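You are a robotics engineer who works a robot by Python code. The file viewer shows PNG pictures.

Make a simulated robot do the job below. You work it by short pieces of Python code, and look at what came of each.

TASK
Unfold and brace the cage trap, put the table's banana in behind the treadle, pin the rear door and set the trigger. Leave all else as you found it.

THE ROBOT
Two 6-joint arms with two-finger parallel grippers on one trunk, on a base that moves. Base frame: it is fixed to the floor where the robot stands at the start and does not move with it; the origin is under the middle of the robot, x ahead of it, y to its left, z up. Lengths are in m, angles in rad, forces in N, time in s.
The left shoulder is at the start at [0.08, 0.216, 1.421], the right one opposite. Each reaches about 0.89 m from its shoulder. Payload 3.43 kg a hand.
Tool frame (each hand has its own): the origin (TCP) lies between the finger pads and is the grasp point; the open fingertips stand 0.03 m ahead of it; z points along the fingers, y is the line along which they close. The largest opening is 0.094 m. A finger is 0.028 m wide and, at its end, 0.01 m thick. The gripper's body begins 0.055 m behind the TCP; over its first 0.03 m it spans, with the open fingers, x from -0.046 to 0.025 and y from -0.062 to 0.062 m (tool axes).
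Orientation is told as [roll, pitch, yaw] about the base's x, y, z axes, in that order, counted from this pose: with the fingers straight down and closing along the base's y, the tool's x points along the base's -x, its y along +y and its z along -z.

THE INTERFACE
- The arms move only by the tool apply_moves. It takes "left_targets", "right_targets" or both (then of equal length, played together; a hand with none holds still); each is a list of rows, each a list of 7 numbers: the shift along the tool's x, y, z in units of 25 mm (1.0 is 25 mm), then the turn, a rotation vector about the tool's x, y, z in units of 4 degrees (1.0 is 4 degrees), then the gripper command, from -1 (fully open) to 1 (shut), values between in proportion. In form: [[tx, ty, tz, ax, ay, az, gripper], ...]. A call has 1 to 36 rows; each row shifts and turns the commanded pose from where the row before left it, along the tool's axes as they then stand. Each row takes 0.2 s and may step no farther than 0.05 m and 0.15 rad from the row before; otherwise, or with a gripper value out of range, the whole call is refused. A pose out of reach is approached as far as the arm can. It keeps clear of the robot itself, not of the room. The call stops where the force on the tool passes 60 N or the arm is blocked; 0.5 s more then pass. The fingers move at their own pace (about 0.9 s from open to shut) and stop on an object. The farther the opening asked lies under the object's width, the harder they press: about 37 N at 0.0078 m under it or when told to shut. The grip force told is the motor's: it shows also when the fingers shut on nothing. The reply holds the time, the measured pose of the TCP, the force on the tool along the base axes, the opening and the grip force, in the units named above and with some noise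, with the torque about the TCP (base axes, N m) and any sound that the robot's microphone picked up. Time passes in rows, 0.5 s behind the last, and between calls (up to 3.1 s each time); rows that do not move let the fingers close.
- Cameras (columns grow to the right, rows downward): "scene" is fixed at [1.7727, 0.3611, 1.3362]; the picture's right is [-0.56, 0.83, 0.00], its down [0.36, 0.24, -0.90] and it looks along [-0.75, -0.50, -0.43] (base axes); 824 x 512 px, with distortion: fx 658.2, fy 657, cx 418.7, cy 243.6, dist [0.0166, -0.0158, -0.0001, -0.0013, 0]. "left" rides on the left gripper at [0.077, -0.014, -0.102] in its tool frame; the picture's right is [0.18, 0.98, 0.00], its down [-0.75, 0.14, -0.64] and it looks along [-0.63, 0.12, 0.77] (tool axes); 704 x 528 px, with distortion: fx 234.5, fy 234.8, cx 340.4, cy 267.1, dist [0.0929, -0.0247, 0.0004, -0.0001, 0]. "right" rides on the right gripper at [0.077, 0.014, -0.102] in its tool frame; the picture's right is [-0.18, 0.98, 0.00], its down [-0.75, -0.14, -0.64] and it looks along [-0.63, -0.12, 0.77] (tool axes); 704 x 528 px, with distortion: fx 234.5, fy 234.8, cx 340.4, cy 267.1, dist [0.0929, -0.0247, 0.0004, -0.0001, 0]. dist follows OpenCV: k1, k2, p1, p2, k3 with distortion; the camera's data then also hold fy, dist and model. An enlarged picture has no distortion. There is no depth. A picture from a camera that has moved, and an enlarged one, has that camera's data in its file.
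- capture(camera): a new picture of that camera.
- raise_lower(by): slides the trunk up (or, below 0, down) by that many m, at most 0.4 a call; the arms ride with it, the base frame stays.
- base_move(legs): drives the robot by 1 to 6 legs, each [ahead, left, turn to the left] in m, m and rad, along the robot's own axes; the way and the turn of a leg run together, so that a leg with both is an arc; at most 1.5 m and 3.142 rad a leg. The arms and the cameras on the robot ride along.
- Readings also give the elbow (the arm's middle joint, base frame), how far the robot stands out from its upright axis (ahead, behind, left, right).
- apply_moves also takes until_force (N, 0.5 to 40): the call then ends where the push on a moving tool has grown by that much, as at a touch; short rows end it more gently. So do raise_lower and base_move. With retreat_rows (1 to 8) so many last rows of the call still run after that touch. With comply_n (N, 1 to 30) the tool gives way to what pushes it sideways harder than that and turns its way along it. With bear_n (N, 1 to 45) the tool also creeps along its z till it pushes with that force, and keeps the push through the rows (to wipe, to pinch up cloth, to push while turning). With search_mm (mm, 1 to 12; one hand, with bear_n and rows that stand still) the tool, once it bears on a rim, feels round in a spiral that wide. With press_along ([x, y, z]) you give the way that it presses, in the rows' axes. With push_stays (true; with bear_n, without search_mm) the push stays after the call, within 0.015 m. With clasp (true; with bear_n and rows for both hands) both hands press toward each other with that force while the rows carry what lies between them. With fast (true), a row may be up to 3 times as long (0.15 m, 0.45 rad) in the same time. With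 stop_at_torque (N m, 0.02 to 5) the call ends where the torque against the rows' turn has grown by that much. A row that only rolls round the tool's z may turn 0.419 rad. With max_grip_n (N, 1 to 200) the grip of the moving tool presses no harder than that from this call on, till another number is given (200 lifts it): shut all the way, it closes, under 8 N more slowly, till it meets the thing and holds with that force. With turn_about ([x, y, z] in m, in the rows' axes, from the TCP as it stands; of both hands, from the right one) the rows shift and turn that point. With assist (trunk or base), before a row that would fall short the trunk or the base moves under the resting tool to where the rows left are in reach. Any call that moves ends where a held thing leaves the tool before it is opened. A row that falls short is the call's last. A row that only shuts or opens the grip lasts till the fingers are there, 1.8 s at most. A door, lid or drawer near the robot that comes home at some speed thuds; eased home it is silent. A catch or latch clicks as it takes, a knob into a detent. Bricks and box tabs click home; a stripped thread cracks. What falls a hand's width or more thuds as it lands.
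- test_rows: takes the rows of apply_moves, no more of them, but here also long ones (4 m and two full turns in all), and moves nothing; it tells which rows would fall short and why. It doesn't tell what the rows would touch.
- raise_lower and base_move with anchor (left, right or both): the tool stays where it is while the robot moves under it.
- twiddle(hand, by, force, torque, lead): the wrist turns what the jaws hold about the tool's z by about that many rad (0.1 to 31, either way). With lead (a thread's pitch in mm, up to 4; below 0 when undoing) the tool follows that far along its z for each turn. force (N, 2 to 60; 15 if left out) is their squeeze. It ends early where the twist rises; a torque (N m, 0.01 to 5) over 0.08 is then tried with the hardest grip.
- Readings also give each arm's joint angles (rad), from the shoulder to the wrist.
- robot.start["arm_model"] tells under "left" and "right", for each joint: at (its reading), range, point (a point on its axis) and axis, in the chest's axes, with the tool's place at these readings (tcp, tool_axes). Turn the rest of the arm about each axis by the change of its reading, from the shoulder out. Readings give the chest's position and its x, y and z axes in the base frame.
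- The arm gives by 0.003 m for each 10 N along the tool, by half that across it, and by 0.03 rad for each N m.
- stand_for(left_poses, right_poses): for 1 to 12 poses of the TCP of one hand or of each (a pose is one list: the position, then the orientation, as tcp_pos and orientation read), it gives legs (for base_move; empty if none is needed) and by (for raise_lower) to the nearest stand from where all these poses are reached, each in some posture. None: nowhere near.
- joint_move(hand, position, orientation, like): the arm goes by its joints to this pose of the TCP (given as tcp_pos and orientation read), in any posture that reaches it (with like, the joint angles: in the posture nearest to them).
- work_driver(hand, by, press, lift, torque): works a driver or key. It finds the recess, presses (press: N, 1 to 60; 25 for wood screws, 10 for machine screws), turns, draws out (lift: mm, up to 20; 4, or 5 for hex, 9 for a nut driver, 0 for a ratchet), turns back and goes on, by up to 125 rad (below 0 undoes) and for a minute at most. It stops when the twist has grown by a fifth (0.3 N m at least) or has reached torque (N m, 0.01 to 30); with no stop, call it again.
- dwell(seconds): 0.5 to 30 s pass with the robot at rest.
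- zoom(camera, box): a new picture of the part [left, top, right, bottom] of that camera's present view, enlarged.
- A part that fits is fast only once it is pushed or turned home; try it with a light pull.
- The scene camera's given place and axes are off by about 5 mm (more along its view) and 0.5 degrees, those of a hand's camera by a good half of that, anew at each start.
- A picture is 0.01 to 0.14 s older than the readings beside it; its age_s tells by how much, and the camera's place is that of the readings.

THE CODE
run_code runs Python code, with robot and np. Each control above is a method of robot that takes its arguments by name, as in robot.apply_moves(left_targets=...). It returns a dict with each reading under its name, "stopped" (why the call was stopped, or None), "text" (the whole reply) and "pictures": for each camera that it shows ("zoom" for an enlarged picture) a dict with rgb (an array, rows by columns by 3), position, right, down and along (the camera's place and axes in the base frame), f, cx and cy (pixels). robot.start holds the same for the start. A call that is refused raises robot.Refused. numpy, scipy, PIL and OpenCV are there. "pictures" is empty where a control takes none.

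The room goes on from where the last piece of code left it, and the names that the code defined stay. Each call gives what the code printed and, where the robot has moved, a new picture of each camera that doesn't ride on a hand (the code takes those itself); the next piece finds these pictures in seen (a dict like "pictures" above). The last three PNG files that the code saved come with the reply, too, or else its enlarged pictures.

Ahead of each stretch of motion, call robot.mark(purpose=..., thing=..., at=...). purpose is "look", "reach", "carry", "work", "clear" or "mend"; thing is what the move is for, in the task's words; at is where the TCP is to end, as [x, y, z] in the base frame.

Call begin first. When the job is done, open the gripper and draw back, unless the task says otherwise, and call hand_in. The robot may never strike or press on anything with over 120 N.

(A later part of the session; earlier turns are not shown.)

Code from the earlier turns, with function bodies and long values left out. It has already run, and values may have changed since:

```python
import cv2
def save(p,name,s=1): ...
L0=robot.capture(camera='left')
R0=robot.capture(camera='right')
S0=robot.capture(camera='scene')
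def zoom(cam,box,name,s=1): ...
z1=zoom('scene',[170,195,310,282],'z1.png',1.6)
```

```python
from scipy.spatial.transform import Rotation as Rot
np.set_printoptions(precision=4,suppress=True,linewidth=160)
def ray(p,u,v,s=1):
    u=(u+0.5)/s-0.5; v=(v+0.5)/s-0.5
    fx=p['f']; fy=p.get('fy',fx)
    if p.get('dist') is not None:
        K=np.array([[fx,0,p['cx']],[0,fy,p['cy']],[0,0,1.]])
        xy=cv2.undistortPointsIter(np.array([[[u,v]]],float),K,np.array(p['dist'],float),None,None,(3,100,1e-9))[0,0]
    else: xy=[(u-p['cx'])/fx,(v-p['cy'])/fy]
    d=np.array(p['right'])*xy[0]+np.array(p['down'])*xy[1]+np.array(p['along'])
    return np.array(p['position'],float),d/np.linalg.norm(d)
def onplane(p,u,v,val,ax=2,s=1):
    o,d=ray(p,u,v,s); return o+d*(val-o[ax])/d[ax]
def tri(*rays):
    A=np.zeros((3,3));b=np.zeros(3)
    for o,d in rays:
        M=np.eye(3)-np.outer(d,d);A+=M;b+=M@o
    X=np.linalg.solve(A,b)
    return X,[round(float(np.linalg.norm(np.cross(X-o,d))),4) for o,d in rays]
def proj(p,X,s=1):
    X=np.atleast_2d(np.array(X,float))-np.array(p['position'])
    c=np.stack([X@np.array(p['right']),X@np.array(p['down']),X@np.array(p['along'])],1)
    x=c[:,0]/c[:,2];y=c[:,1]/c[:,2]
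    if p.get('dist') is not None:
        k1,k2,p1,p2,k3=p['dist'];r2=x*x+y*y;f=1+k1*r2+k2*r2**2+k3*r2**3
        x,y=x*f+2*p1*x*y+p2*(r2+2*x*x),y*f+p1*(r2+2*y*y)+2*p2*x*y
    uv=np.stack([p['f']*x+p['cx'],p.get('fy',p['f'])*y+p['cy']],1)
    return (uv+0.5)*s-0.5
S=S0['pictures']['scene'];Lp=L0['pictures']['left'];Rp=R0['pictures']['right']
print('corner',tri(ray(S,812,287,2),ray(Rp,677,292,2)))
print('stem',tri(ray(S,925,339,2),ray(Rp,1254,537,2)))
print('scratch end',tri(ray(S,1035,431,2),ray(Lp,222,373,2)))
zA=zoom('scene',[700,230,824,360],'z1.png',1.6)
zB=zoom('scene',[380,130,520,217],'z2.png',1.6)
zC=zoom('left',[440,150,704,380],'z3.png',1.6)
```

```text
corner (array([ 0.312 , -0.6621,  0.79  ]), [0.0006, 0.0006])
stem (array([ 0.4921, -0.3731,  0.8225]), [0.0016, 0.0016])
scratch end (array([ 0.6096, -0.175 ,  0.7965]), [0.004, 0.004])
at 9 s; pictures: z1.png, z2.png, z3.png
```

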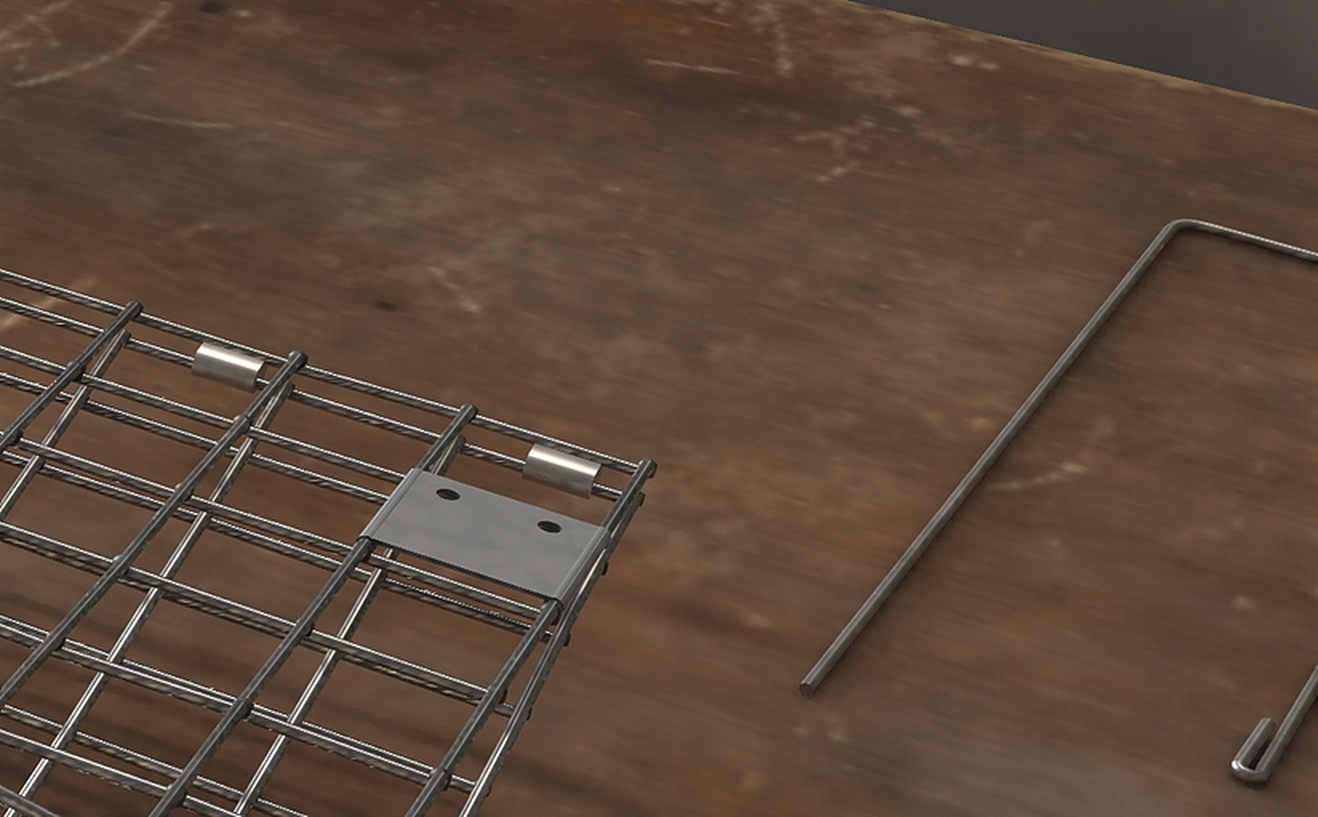

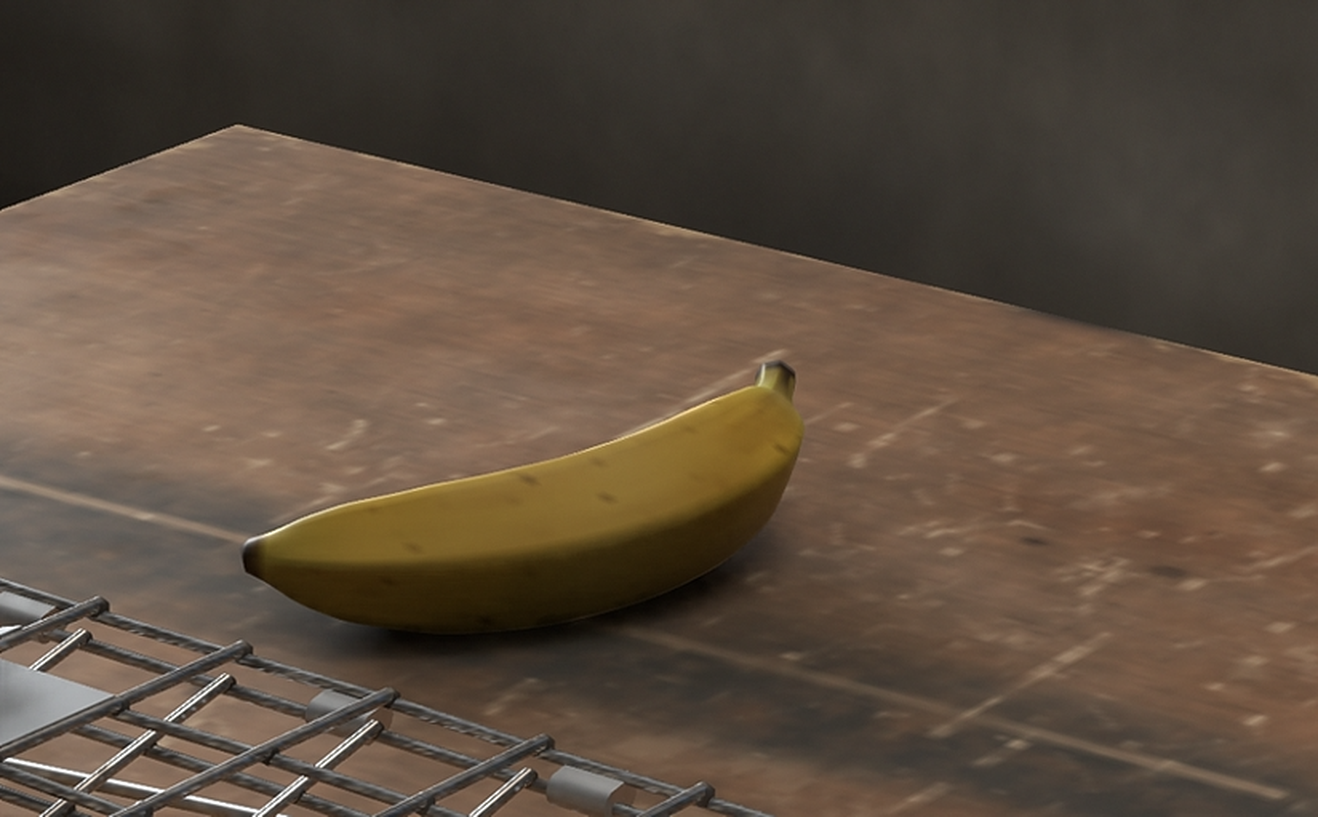

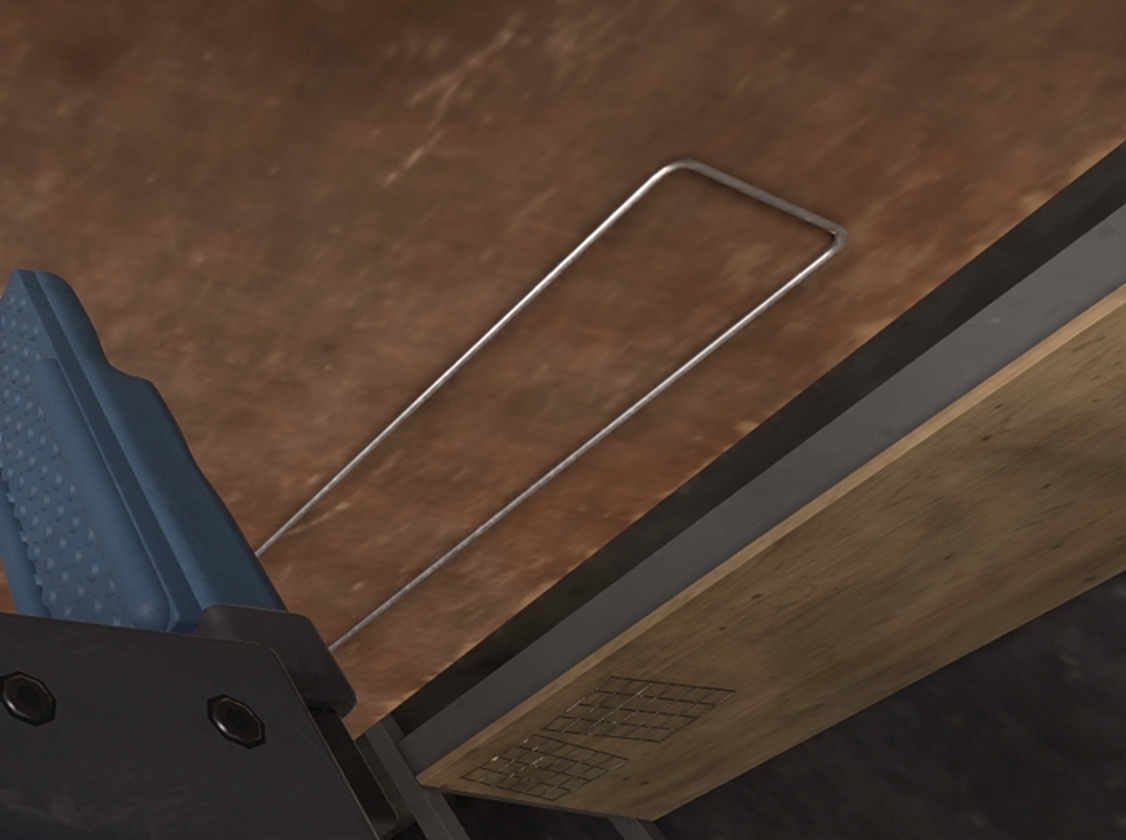

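```python
print('pin corner',tri(ray(zA,1178,224,1.6),ray(zC,680,163,1.6)))
T=0.79
for n,(u,v) in dict(pc1=(1178,224),tip1=(806,688),tip2=(1250,778),hook=(1268,722)).items(): print(n,onplane(zA,u,v,T+0.002,s=1.6))
for n,(u,v) in dict(pc1=(680,163),pc2=(844,237),l1=(258,552),l2=(333,646),e1=(1125,140),e2=(360,735)).items(): print(n,onplane(zC,u,v,T+0.002,s=1.6))
print('floor rear near corner',onplane(zA,640,497,T+0.004,s=1.6))
for n,(u,v,z) in dict(tab_far=(198,506,T),floor_front_near=(692,370,T+.004),floor_rear_far=(1353,877,T+.004),tab_edge=(1000,955,T),tabnear=(1640,478,T),
   roof_front_near=(466,408,T+.06),roof_front_far=(184,587,T+.05),side_far_top_front=(165,586,T+0.01),handle1=(665,648,T+.055),handle2=(800,703,T+.05),
   tr1=(1140,508,T+.01),tr2=(1262,542,T+.01),tr3=(1110,750,T+.01),tr4=(970,695,T+.01),ban0=(812,379,T+.02),ban1=(875,378,T+.018)).items(): print(n,onplane(S,u,v,z,s=2))
zD=zoom('left',[0,270,140,460],'z1.png',1.6)
zE=zoom('right',[550,370,704,528],'z2.png',1.6)
```

```text
pin corner (array([0.5112, 0.3897, 0.7961]), [0.0006, 0.0006])
pc1 [0.5006 0.3903 0.792 ]
tip1 [0.8152 0.3393 0.792 ]
tip2 [0.799  0.4279 0.792 ]
hook [0.7713 0.4296 0.792 ]
pc1 [0.5122 0.3935 0.792 ]
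pc2 [0.525  0.4746 0.792 ]
l1 [0.7165 0.3601 0.792 ]
l2 [0.7767 0.44   0.792 ]
e1 [0.4779 0.5319 0.792 ]
e2 [0.8525 0.5083 0.792 ]
floor rear near corner [0.7489 0.2916 0.794 ]
tab_far [ 1.1932 -0.7408  0.79  ]
floor_front_near [ 0.6694 -0.5842  0.794 ]
floor_rear_far [1.1073 0.2789 0.794 ]
tab_edge [1.2735 0.1335 0.79  ]
tabnear [0.3794 0.3627 0.79  ]
roof_front_near [ 0.9871 -0.6013  0.85  ]
roof_front_far [ 1.3319 -0.5235  0.84  ]
side_far_top_front [ 1.304 -0.609  0.8  ]
handle1 [ 1.2025 -0.1644  0.845 ]
handle2 [ 1.1982 -0.054   0.84  ]
tr1 [ 0.7302 -0.0075  0.8   ]
tr2 [0.7337 0.1053 0.8   ]
tr3 [1.081  0.1144 0.8   ]
tr4 [1.077  0.0067 0.8   ]
ban0 [ 0.6495 -0.4275  0.81  ]
ban1 [ 0.6033 -0.3737  0.808 ]
at 9 s; pictures: z1.png, z2.png
```

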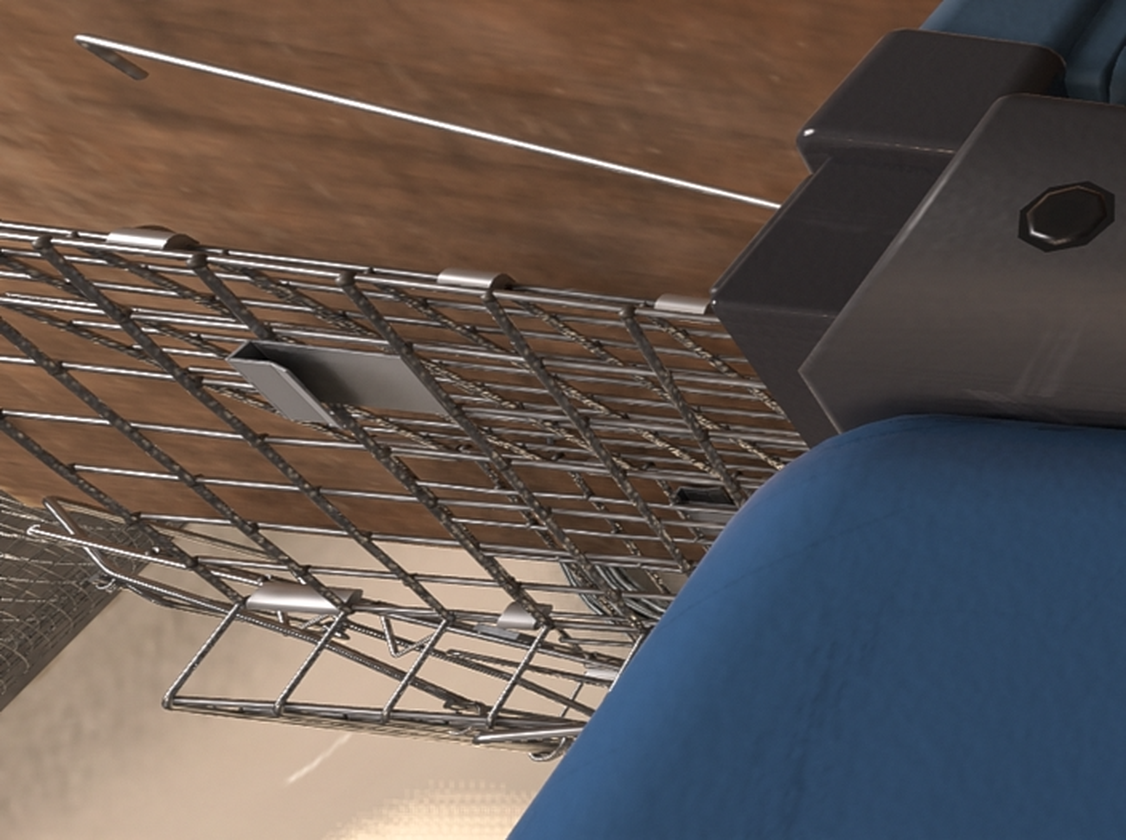

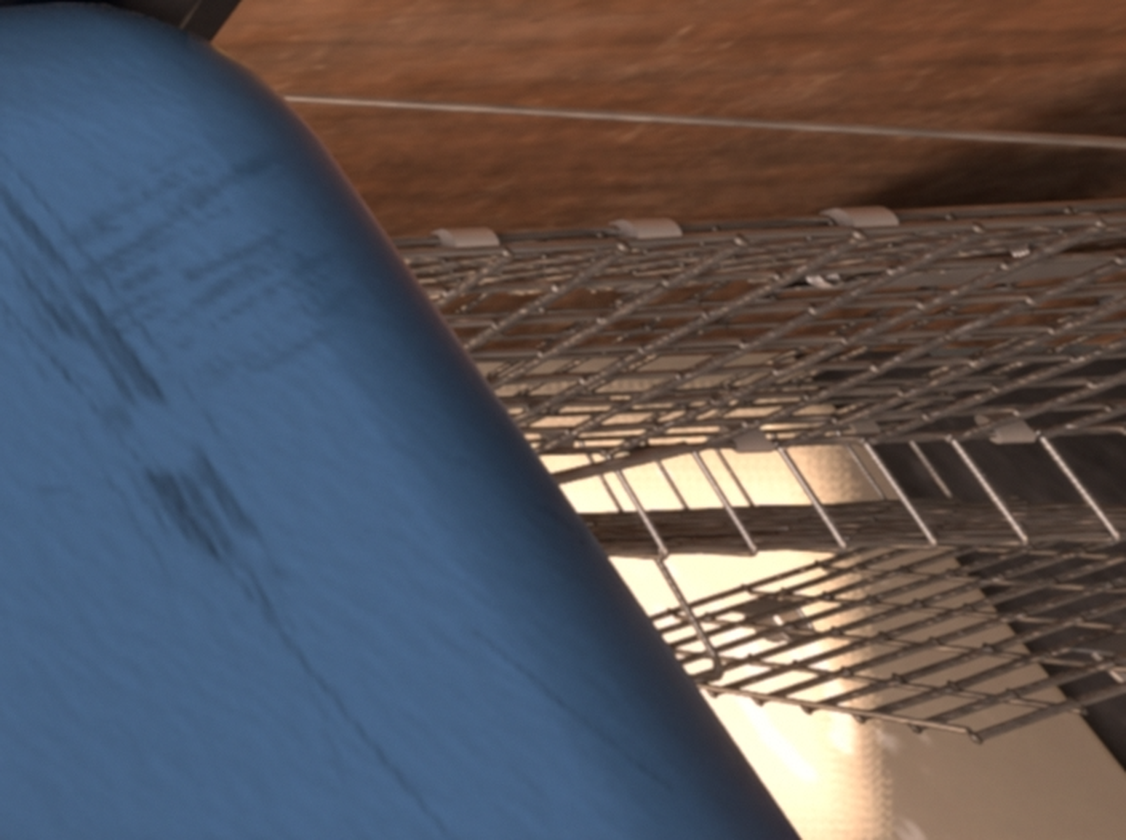

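```python
zF=zoom('scene',[320,160,460,247],'z1.png',1.6)
zG=zoom('scene',[170,195,310,282],'z2.png',1.6)
zH=zoom('scene',[430,205,650,300],'z3.png',1.6)
print('clip corner',tri(ray(zF,520,334,1.6),ray(zD,230,357,1.6)))
print('clip plate corner',tri(ray(zF,675,413,1.6),ray(zD,398,355,1.6)))
print('clip plate corner2',tri(ray(zF,555,466,1.6),ray(zD,445,413,1.6)))
print('sleeve1',tri(ray(zF,315,246,1.6),ray(zD,150,238,1.6)))
print('sleeve2',tri(ray(zF,585,325,1.6),ray(zD,475,280,1.6)))
print('hook bend',tri(ray(zF,485,468,1.6),ray(zD,78,40,1.6)))
print('hook end',tri(ray(zF,413,516,1.6),ray(zD,143,76,1.6)))
print('roof front near',tri(ray(zG,592,82,1.6),ray(zD,168,703,1.6)))
print('roof lip front near',tri(ray(zG,648,243,1.6),ray(zD,243,601,1.6)))
```

```text
clip corner (array([ 0.8529, -0.3566,  0.8798]), [0.0026, 0.0026])
clip plate corner (array([ 0.8557, -0.3163,  0.8727]), [0.0027, 0.0027])
clip plate corner2 (array([ 0.8916, -0.3192,  0.8735]), [0.003, 0.003])
sleeve1 (array([ 0.841 , -0.411 ,  0.8647]), [0.0163, 0.0163])
sleeve2 (array([ 0.8533, -0.3275,  0.865 ]), [0.0214, 0.0214])
hook bend (array([ 0.7868, -0.4195,  0.8135]), [0.0035, 0.0035])
hook end (array([ 0.8092, -0.4217,  0.8086]), [0.0025, 0.0025])
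roof front near (array([ 1.0833, -0.484 ,  0.913 ]), [0.0032, 0.0032])
roof lip front near (array([ 1.0747, -0.4849,  0.8772]), [0.0028, 0.0028])
at 9 s; pictures: z1.png, z2.png, z3.png
```

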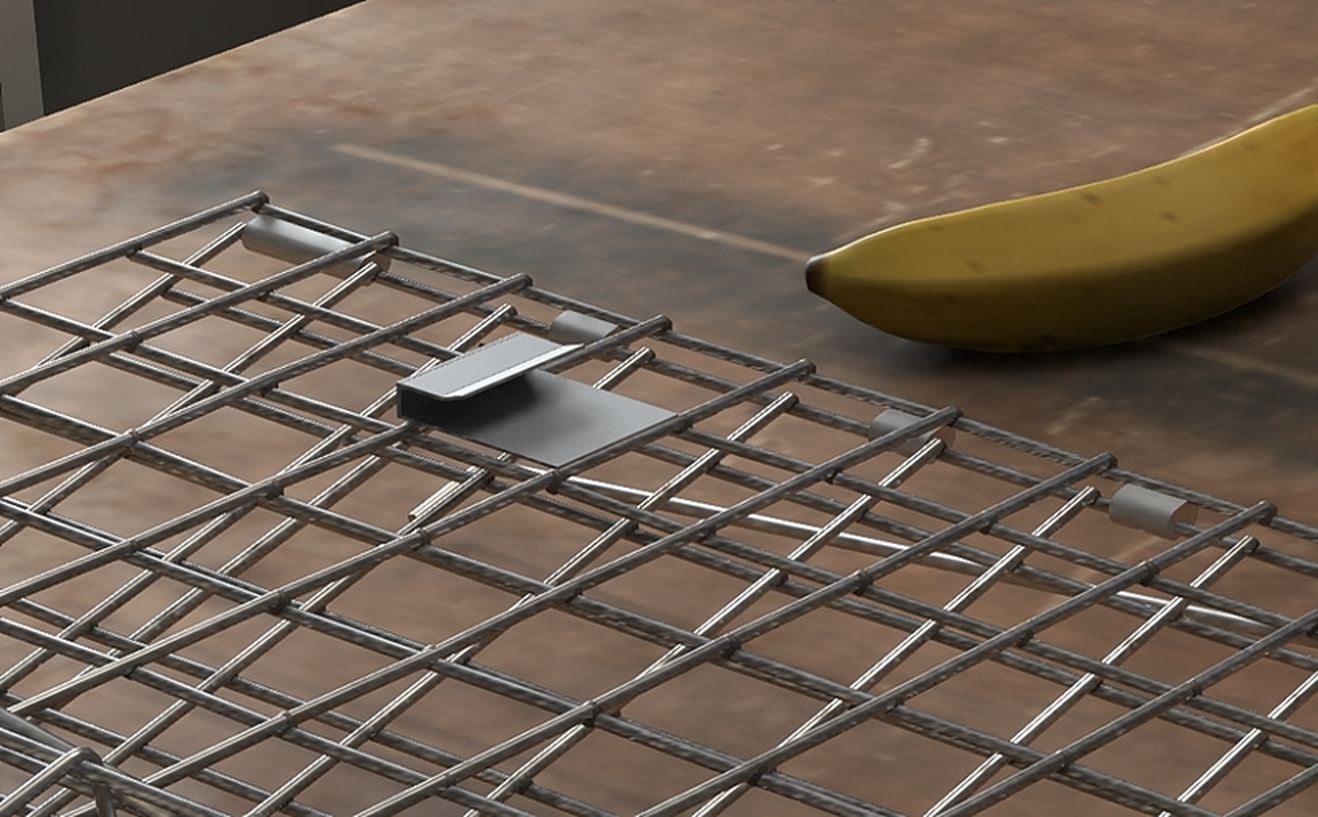

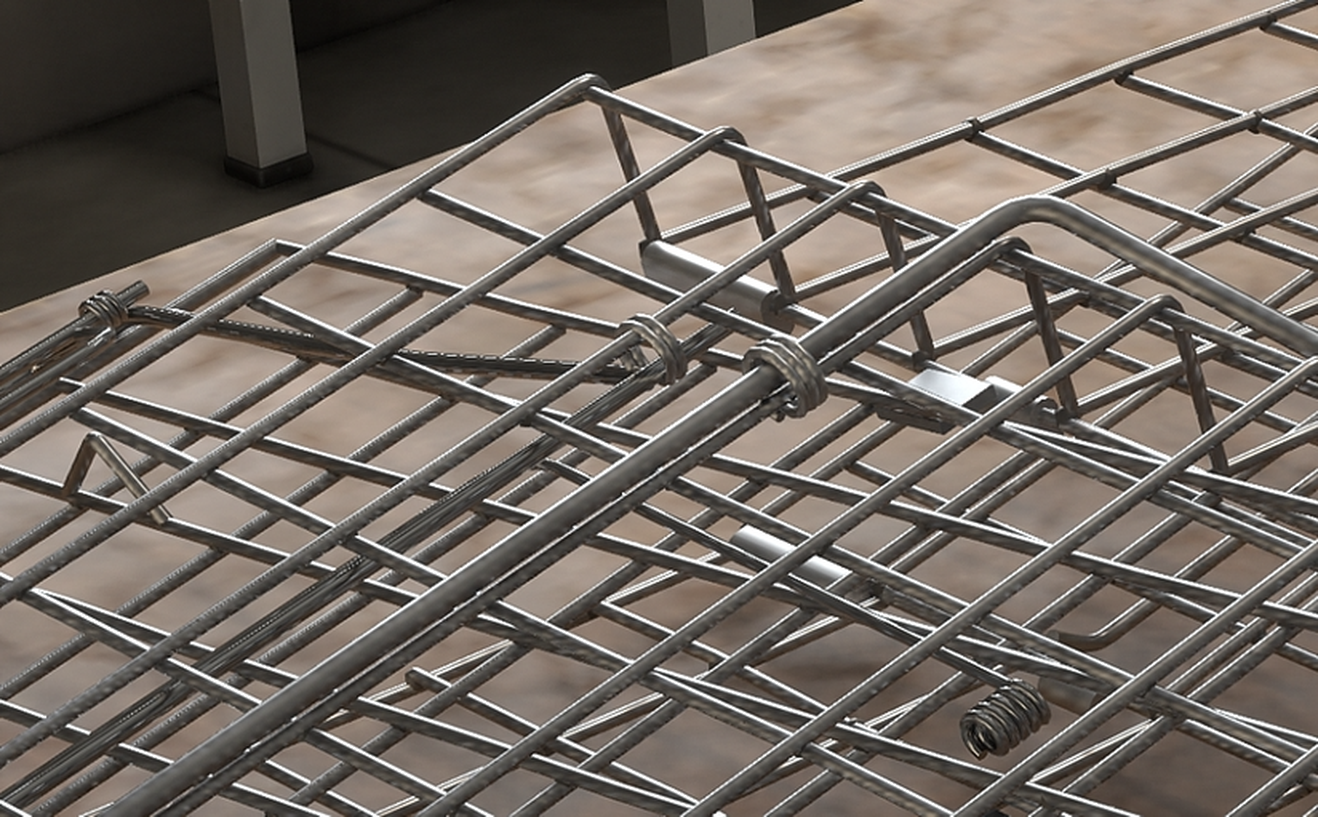

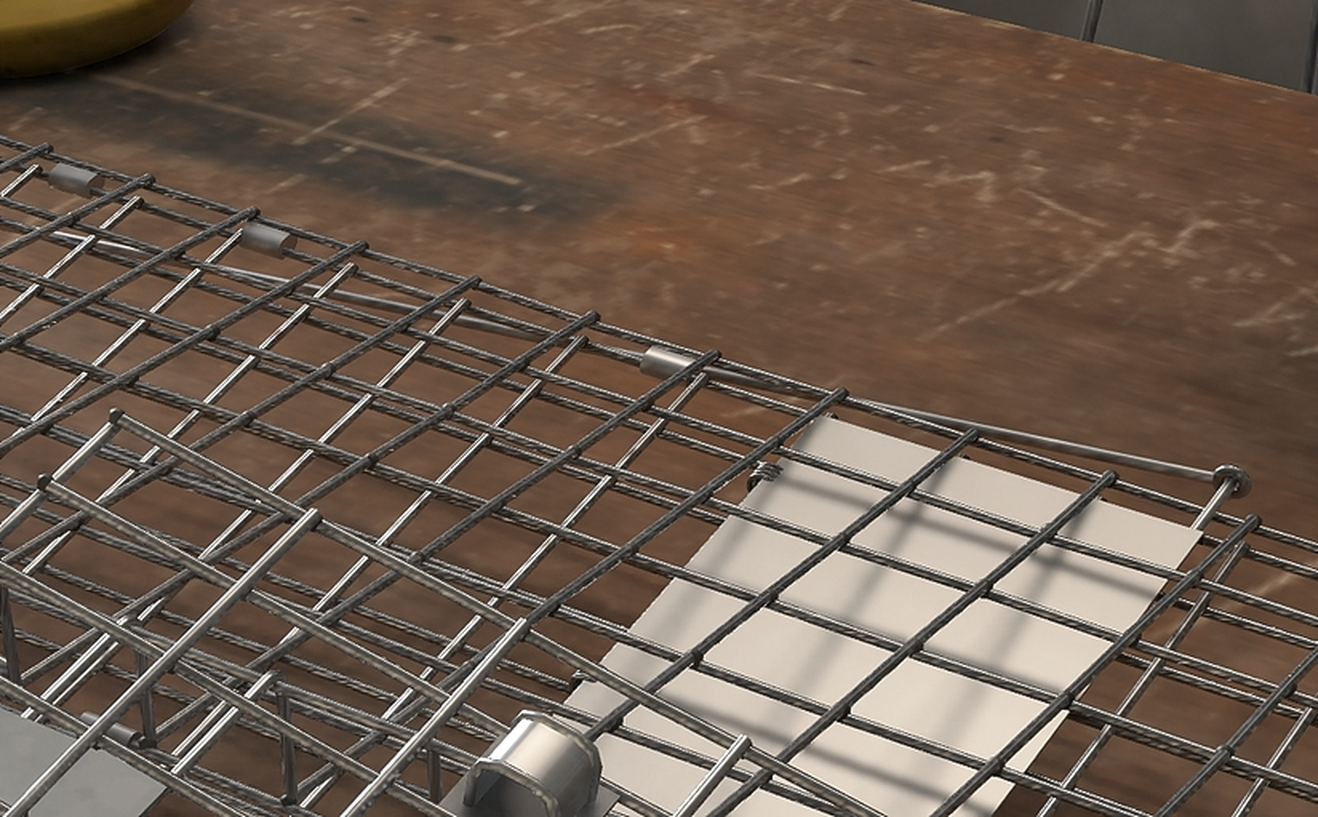

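```python
for z in (0.862,0.872):
    a=onplane(zF,260,197,z,s=1.6); b=onplane(zA,648,466,z,s=1.6); c=onplane(zG,648,243,z,s=1.6)
    print(z,a,b,c,np.linalg.norm(b-a),np.linalg.norm(c-a),np.degrees(np.arctan2(-(b-a)[0],(b-a)[1])),np.degrees(np.arctan2((c-a)[1],(c-a)[0])))
zI=zoom('scene',[560,0,824,230],'z1.png',1.6)
zJ=zoom('scene',[300,275,440,385],'z2.png',1.6)
zK=zoom('scene',[100,330,460,512],'z3.png',1.6)
for u,v in [(650,200),(707,210),(612,190),(737,218),(682,205),(708,212)]: print((u,v),onplane(S,u,v,0,ax=1))
for pose in ([1.2,-0.12,0.94,0,0,1.57],[1.2,-0.12,0.94,0,-0.8,0],[1.08,-0.12,0.91,0,-0.8,0]):
    r=robot.stand_for(left_poses=[pose]); print(r)
```

```text
0.862 [ 0.7885 -0.4771  0.862 ] [0.8621 0.2993 0.862 ] [ 1.0558 -0.5068  0.862 ] 0.7798979856747521 0.2688984430806953 -5.414882243917679 -6.345452888910716
0.872 [ 0.8093 -0.4594  0.872 ] [0.8813 0.3006 0.872 ] [ 1.0709 -0.4885  0.872 ] 0.7634513811687472 0.26322787279219495 -5.414882243917688 -6.345452888910714
(650, 200) [0.2298 0.     0.7398]
(707, 210) [-0.642   0.      0.4094]
(612, 190) [0.5504 0.     0.8682]
(737, 218) [-1.5996  0.      0.0322]
(682, 205) [-0.1701  0.      0.5901]
(708, 212) [-0.6737  0.      0.3903]
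{'stopped': None, 'text': 'legs: None\nby: None', 'legs': None, 'by': None, 'pictures': {}}
{'stopped': None, 'text': 'legs: None\nby: None', 'legs': None, 'by': None, 'pictures': {}}
{'stopped': None, 'text': 'legs: [[0.15, -0.15, 0.0], [0.0, 0.0, -1.047]]\nby: -0.3', 'legs': [[0.15, -0.15, 0.0], [0.0, 0.0, -1.047]], 'by': -0.3, 'pictures': {}}
at 9 s; pictures: scene, z1.png, z2.png, z3.png
```

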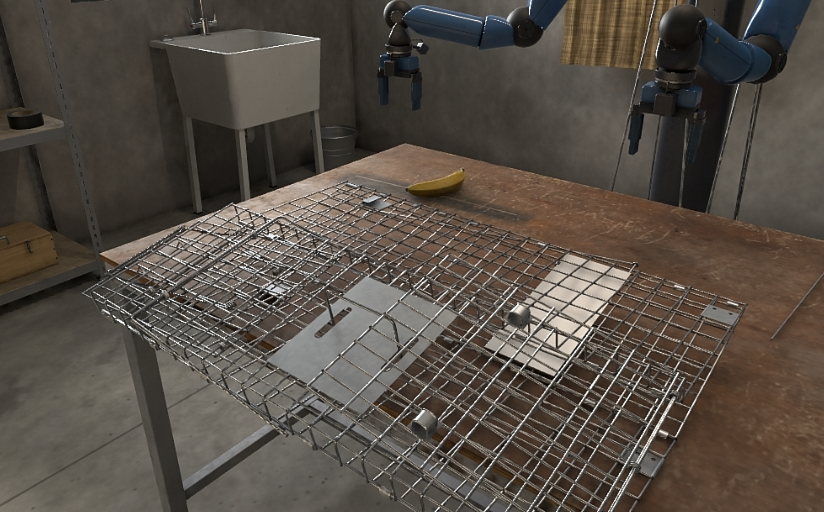

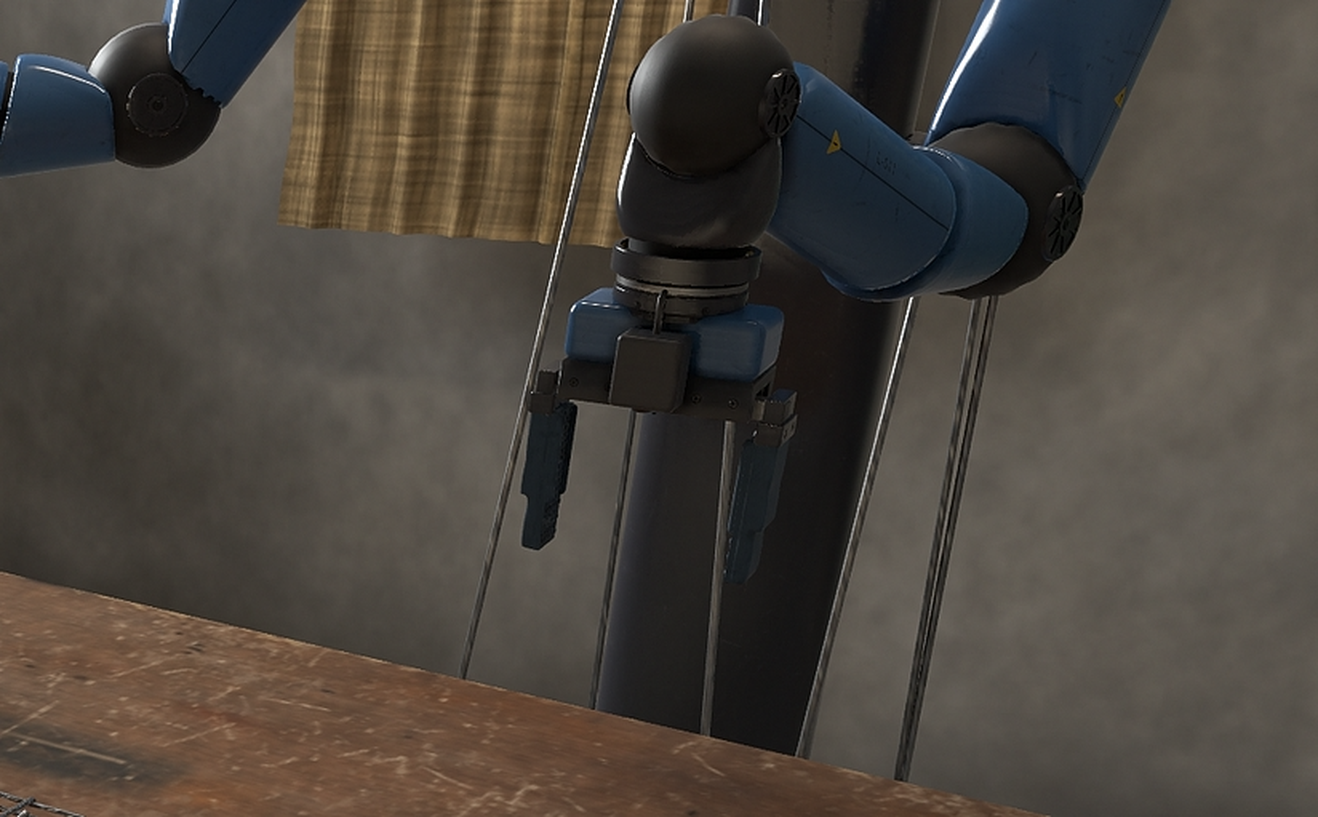

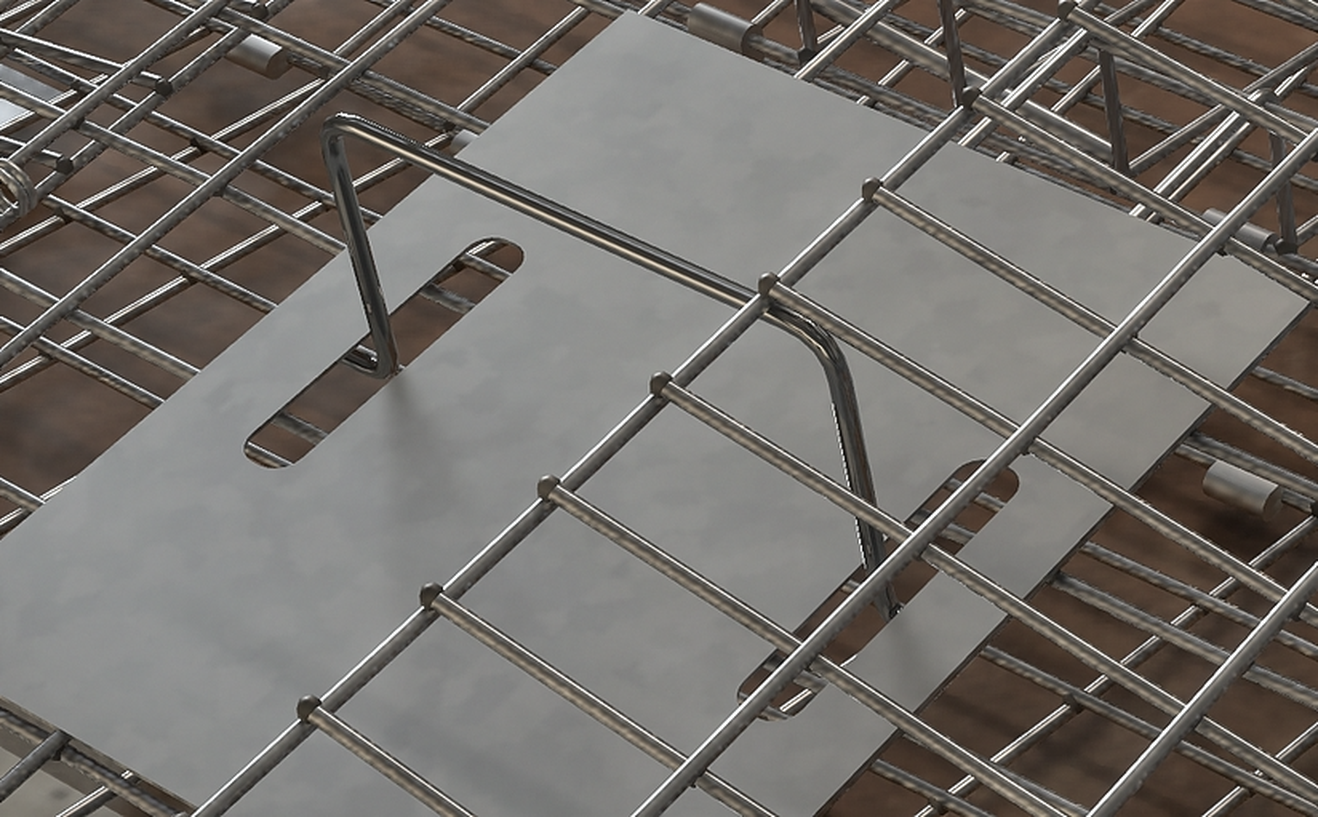

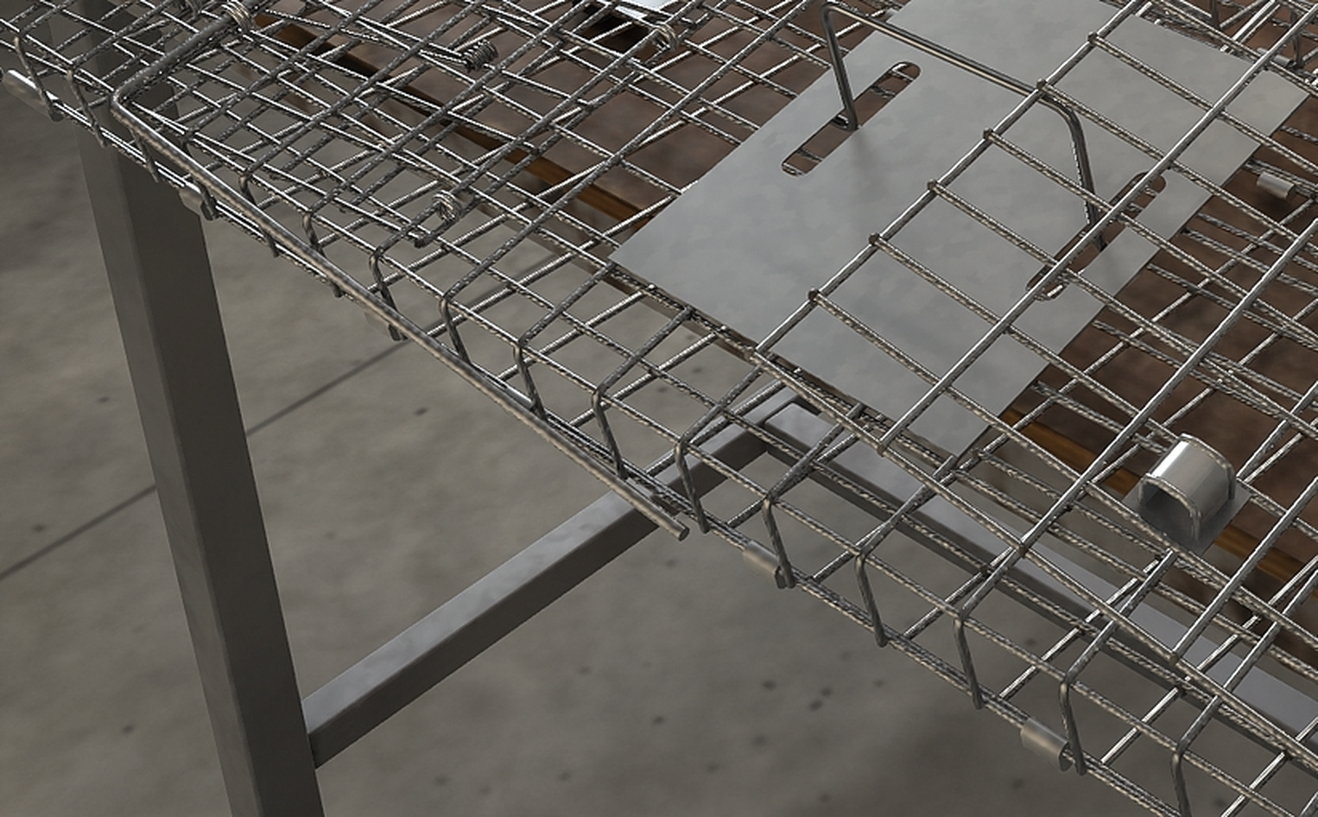

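```python
zL=zoom('scene',[75,250,215,337],'z1.png',1.6)
zM=zoom('scene',[200,250,340,337],'z2.png',1.6)
zN=zoom('scene',[590,370,740,512],'z3.png',1.6)
zO=robot.zoom(camera='scene',box=[330,380,560,512])['pictures']['zoom']
zP=robot.zoom(camera='scene',box=[470,240,770,440])['pictures']['zoom']
zq=0.868
A=onplane(zF,260,197,zq,s=1.6); B=onplane(zA,648,466,zq,s=1.6)
u=(B-A)/np.linalg.norm(B-A); w=np.array([u[1],-u[0],0]); ez=np.array([0,0,1.])
def onpl(p,uu,vv,P0,n,s=1.6):
    o,d=ray(p,uu,vv,s); return o+d*((P0-o)@n)/(d@n)
def loc(X): return np.array([(X-A)@u,(X-A)@w,X[2]])
print('L',np.linalg.norm(B-A))
for n,(p,a,b) in dict(walltop=(zG,648,243),roofnear=(zG,592,82),rooffar=(zL,155,392),farwalltop=(zL,243,585),floornear=(zF,243,228)).items(): print('front',n,loc(onpl(p,a,b,A,u)))
for n,(p,a,b) in dict(walltop=(zN,757,180),roofnear=(zN,775,42),floorfar=(zN,722,395),floornear=(zA,640,497),hole2=(zA,549,526)).items(): print('rear',n,loc(onpl(p,a,b,B,u)))
```

```text
L 0.7700300229711492
front walltop [-0.      0.2684  0.8702]
front roofnear [0.     0.2759 0.9051]
front rooffar [-0.      0.5372  0.8464]
front farwalltop [0.     0.5311 0.8077]
front floornear [0.     0.0056 0.8624]
rear walltop [0.77   0.2415 0.8525]
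rear roofnear [0.77   0.2508 0.8913]
rear floorfar [0.77   0.2317 0.791 ]
rear floornear [0.77   0.0003 0.8602]
rear hole2 [0.77   0.0904 0.896 ]
at 9 s; pictures: z1.png, z2.png, z3.png
```

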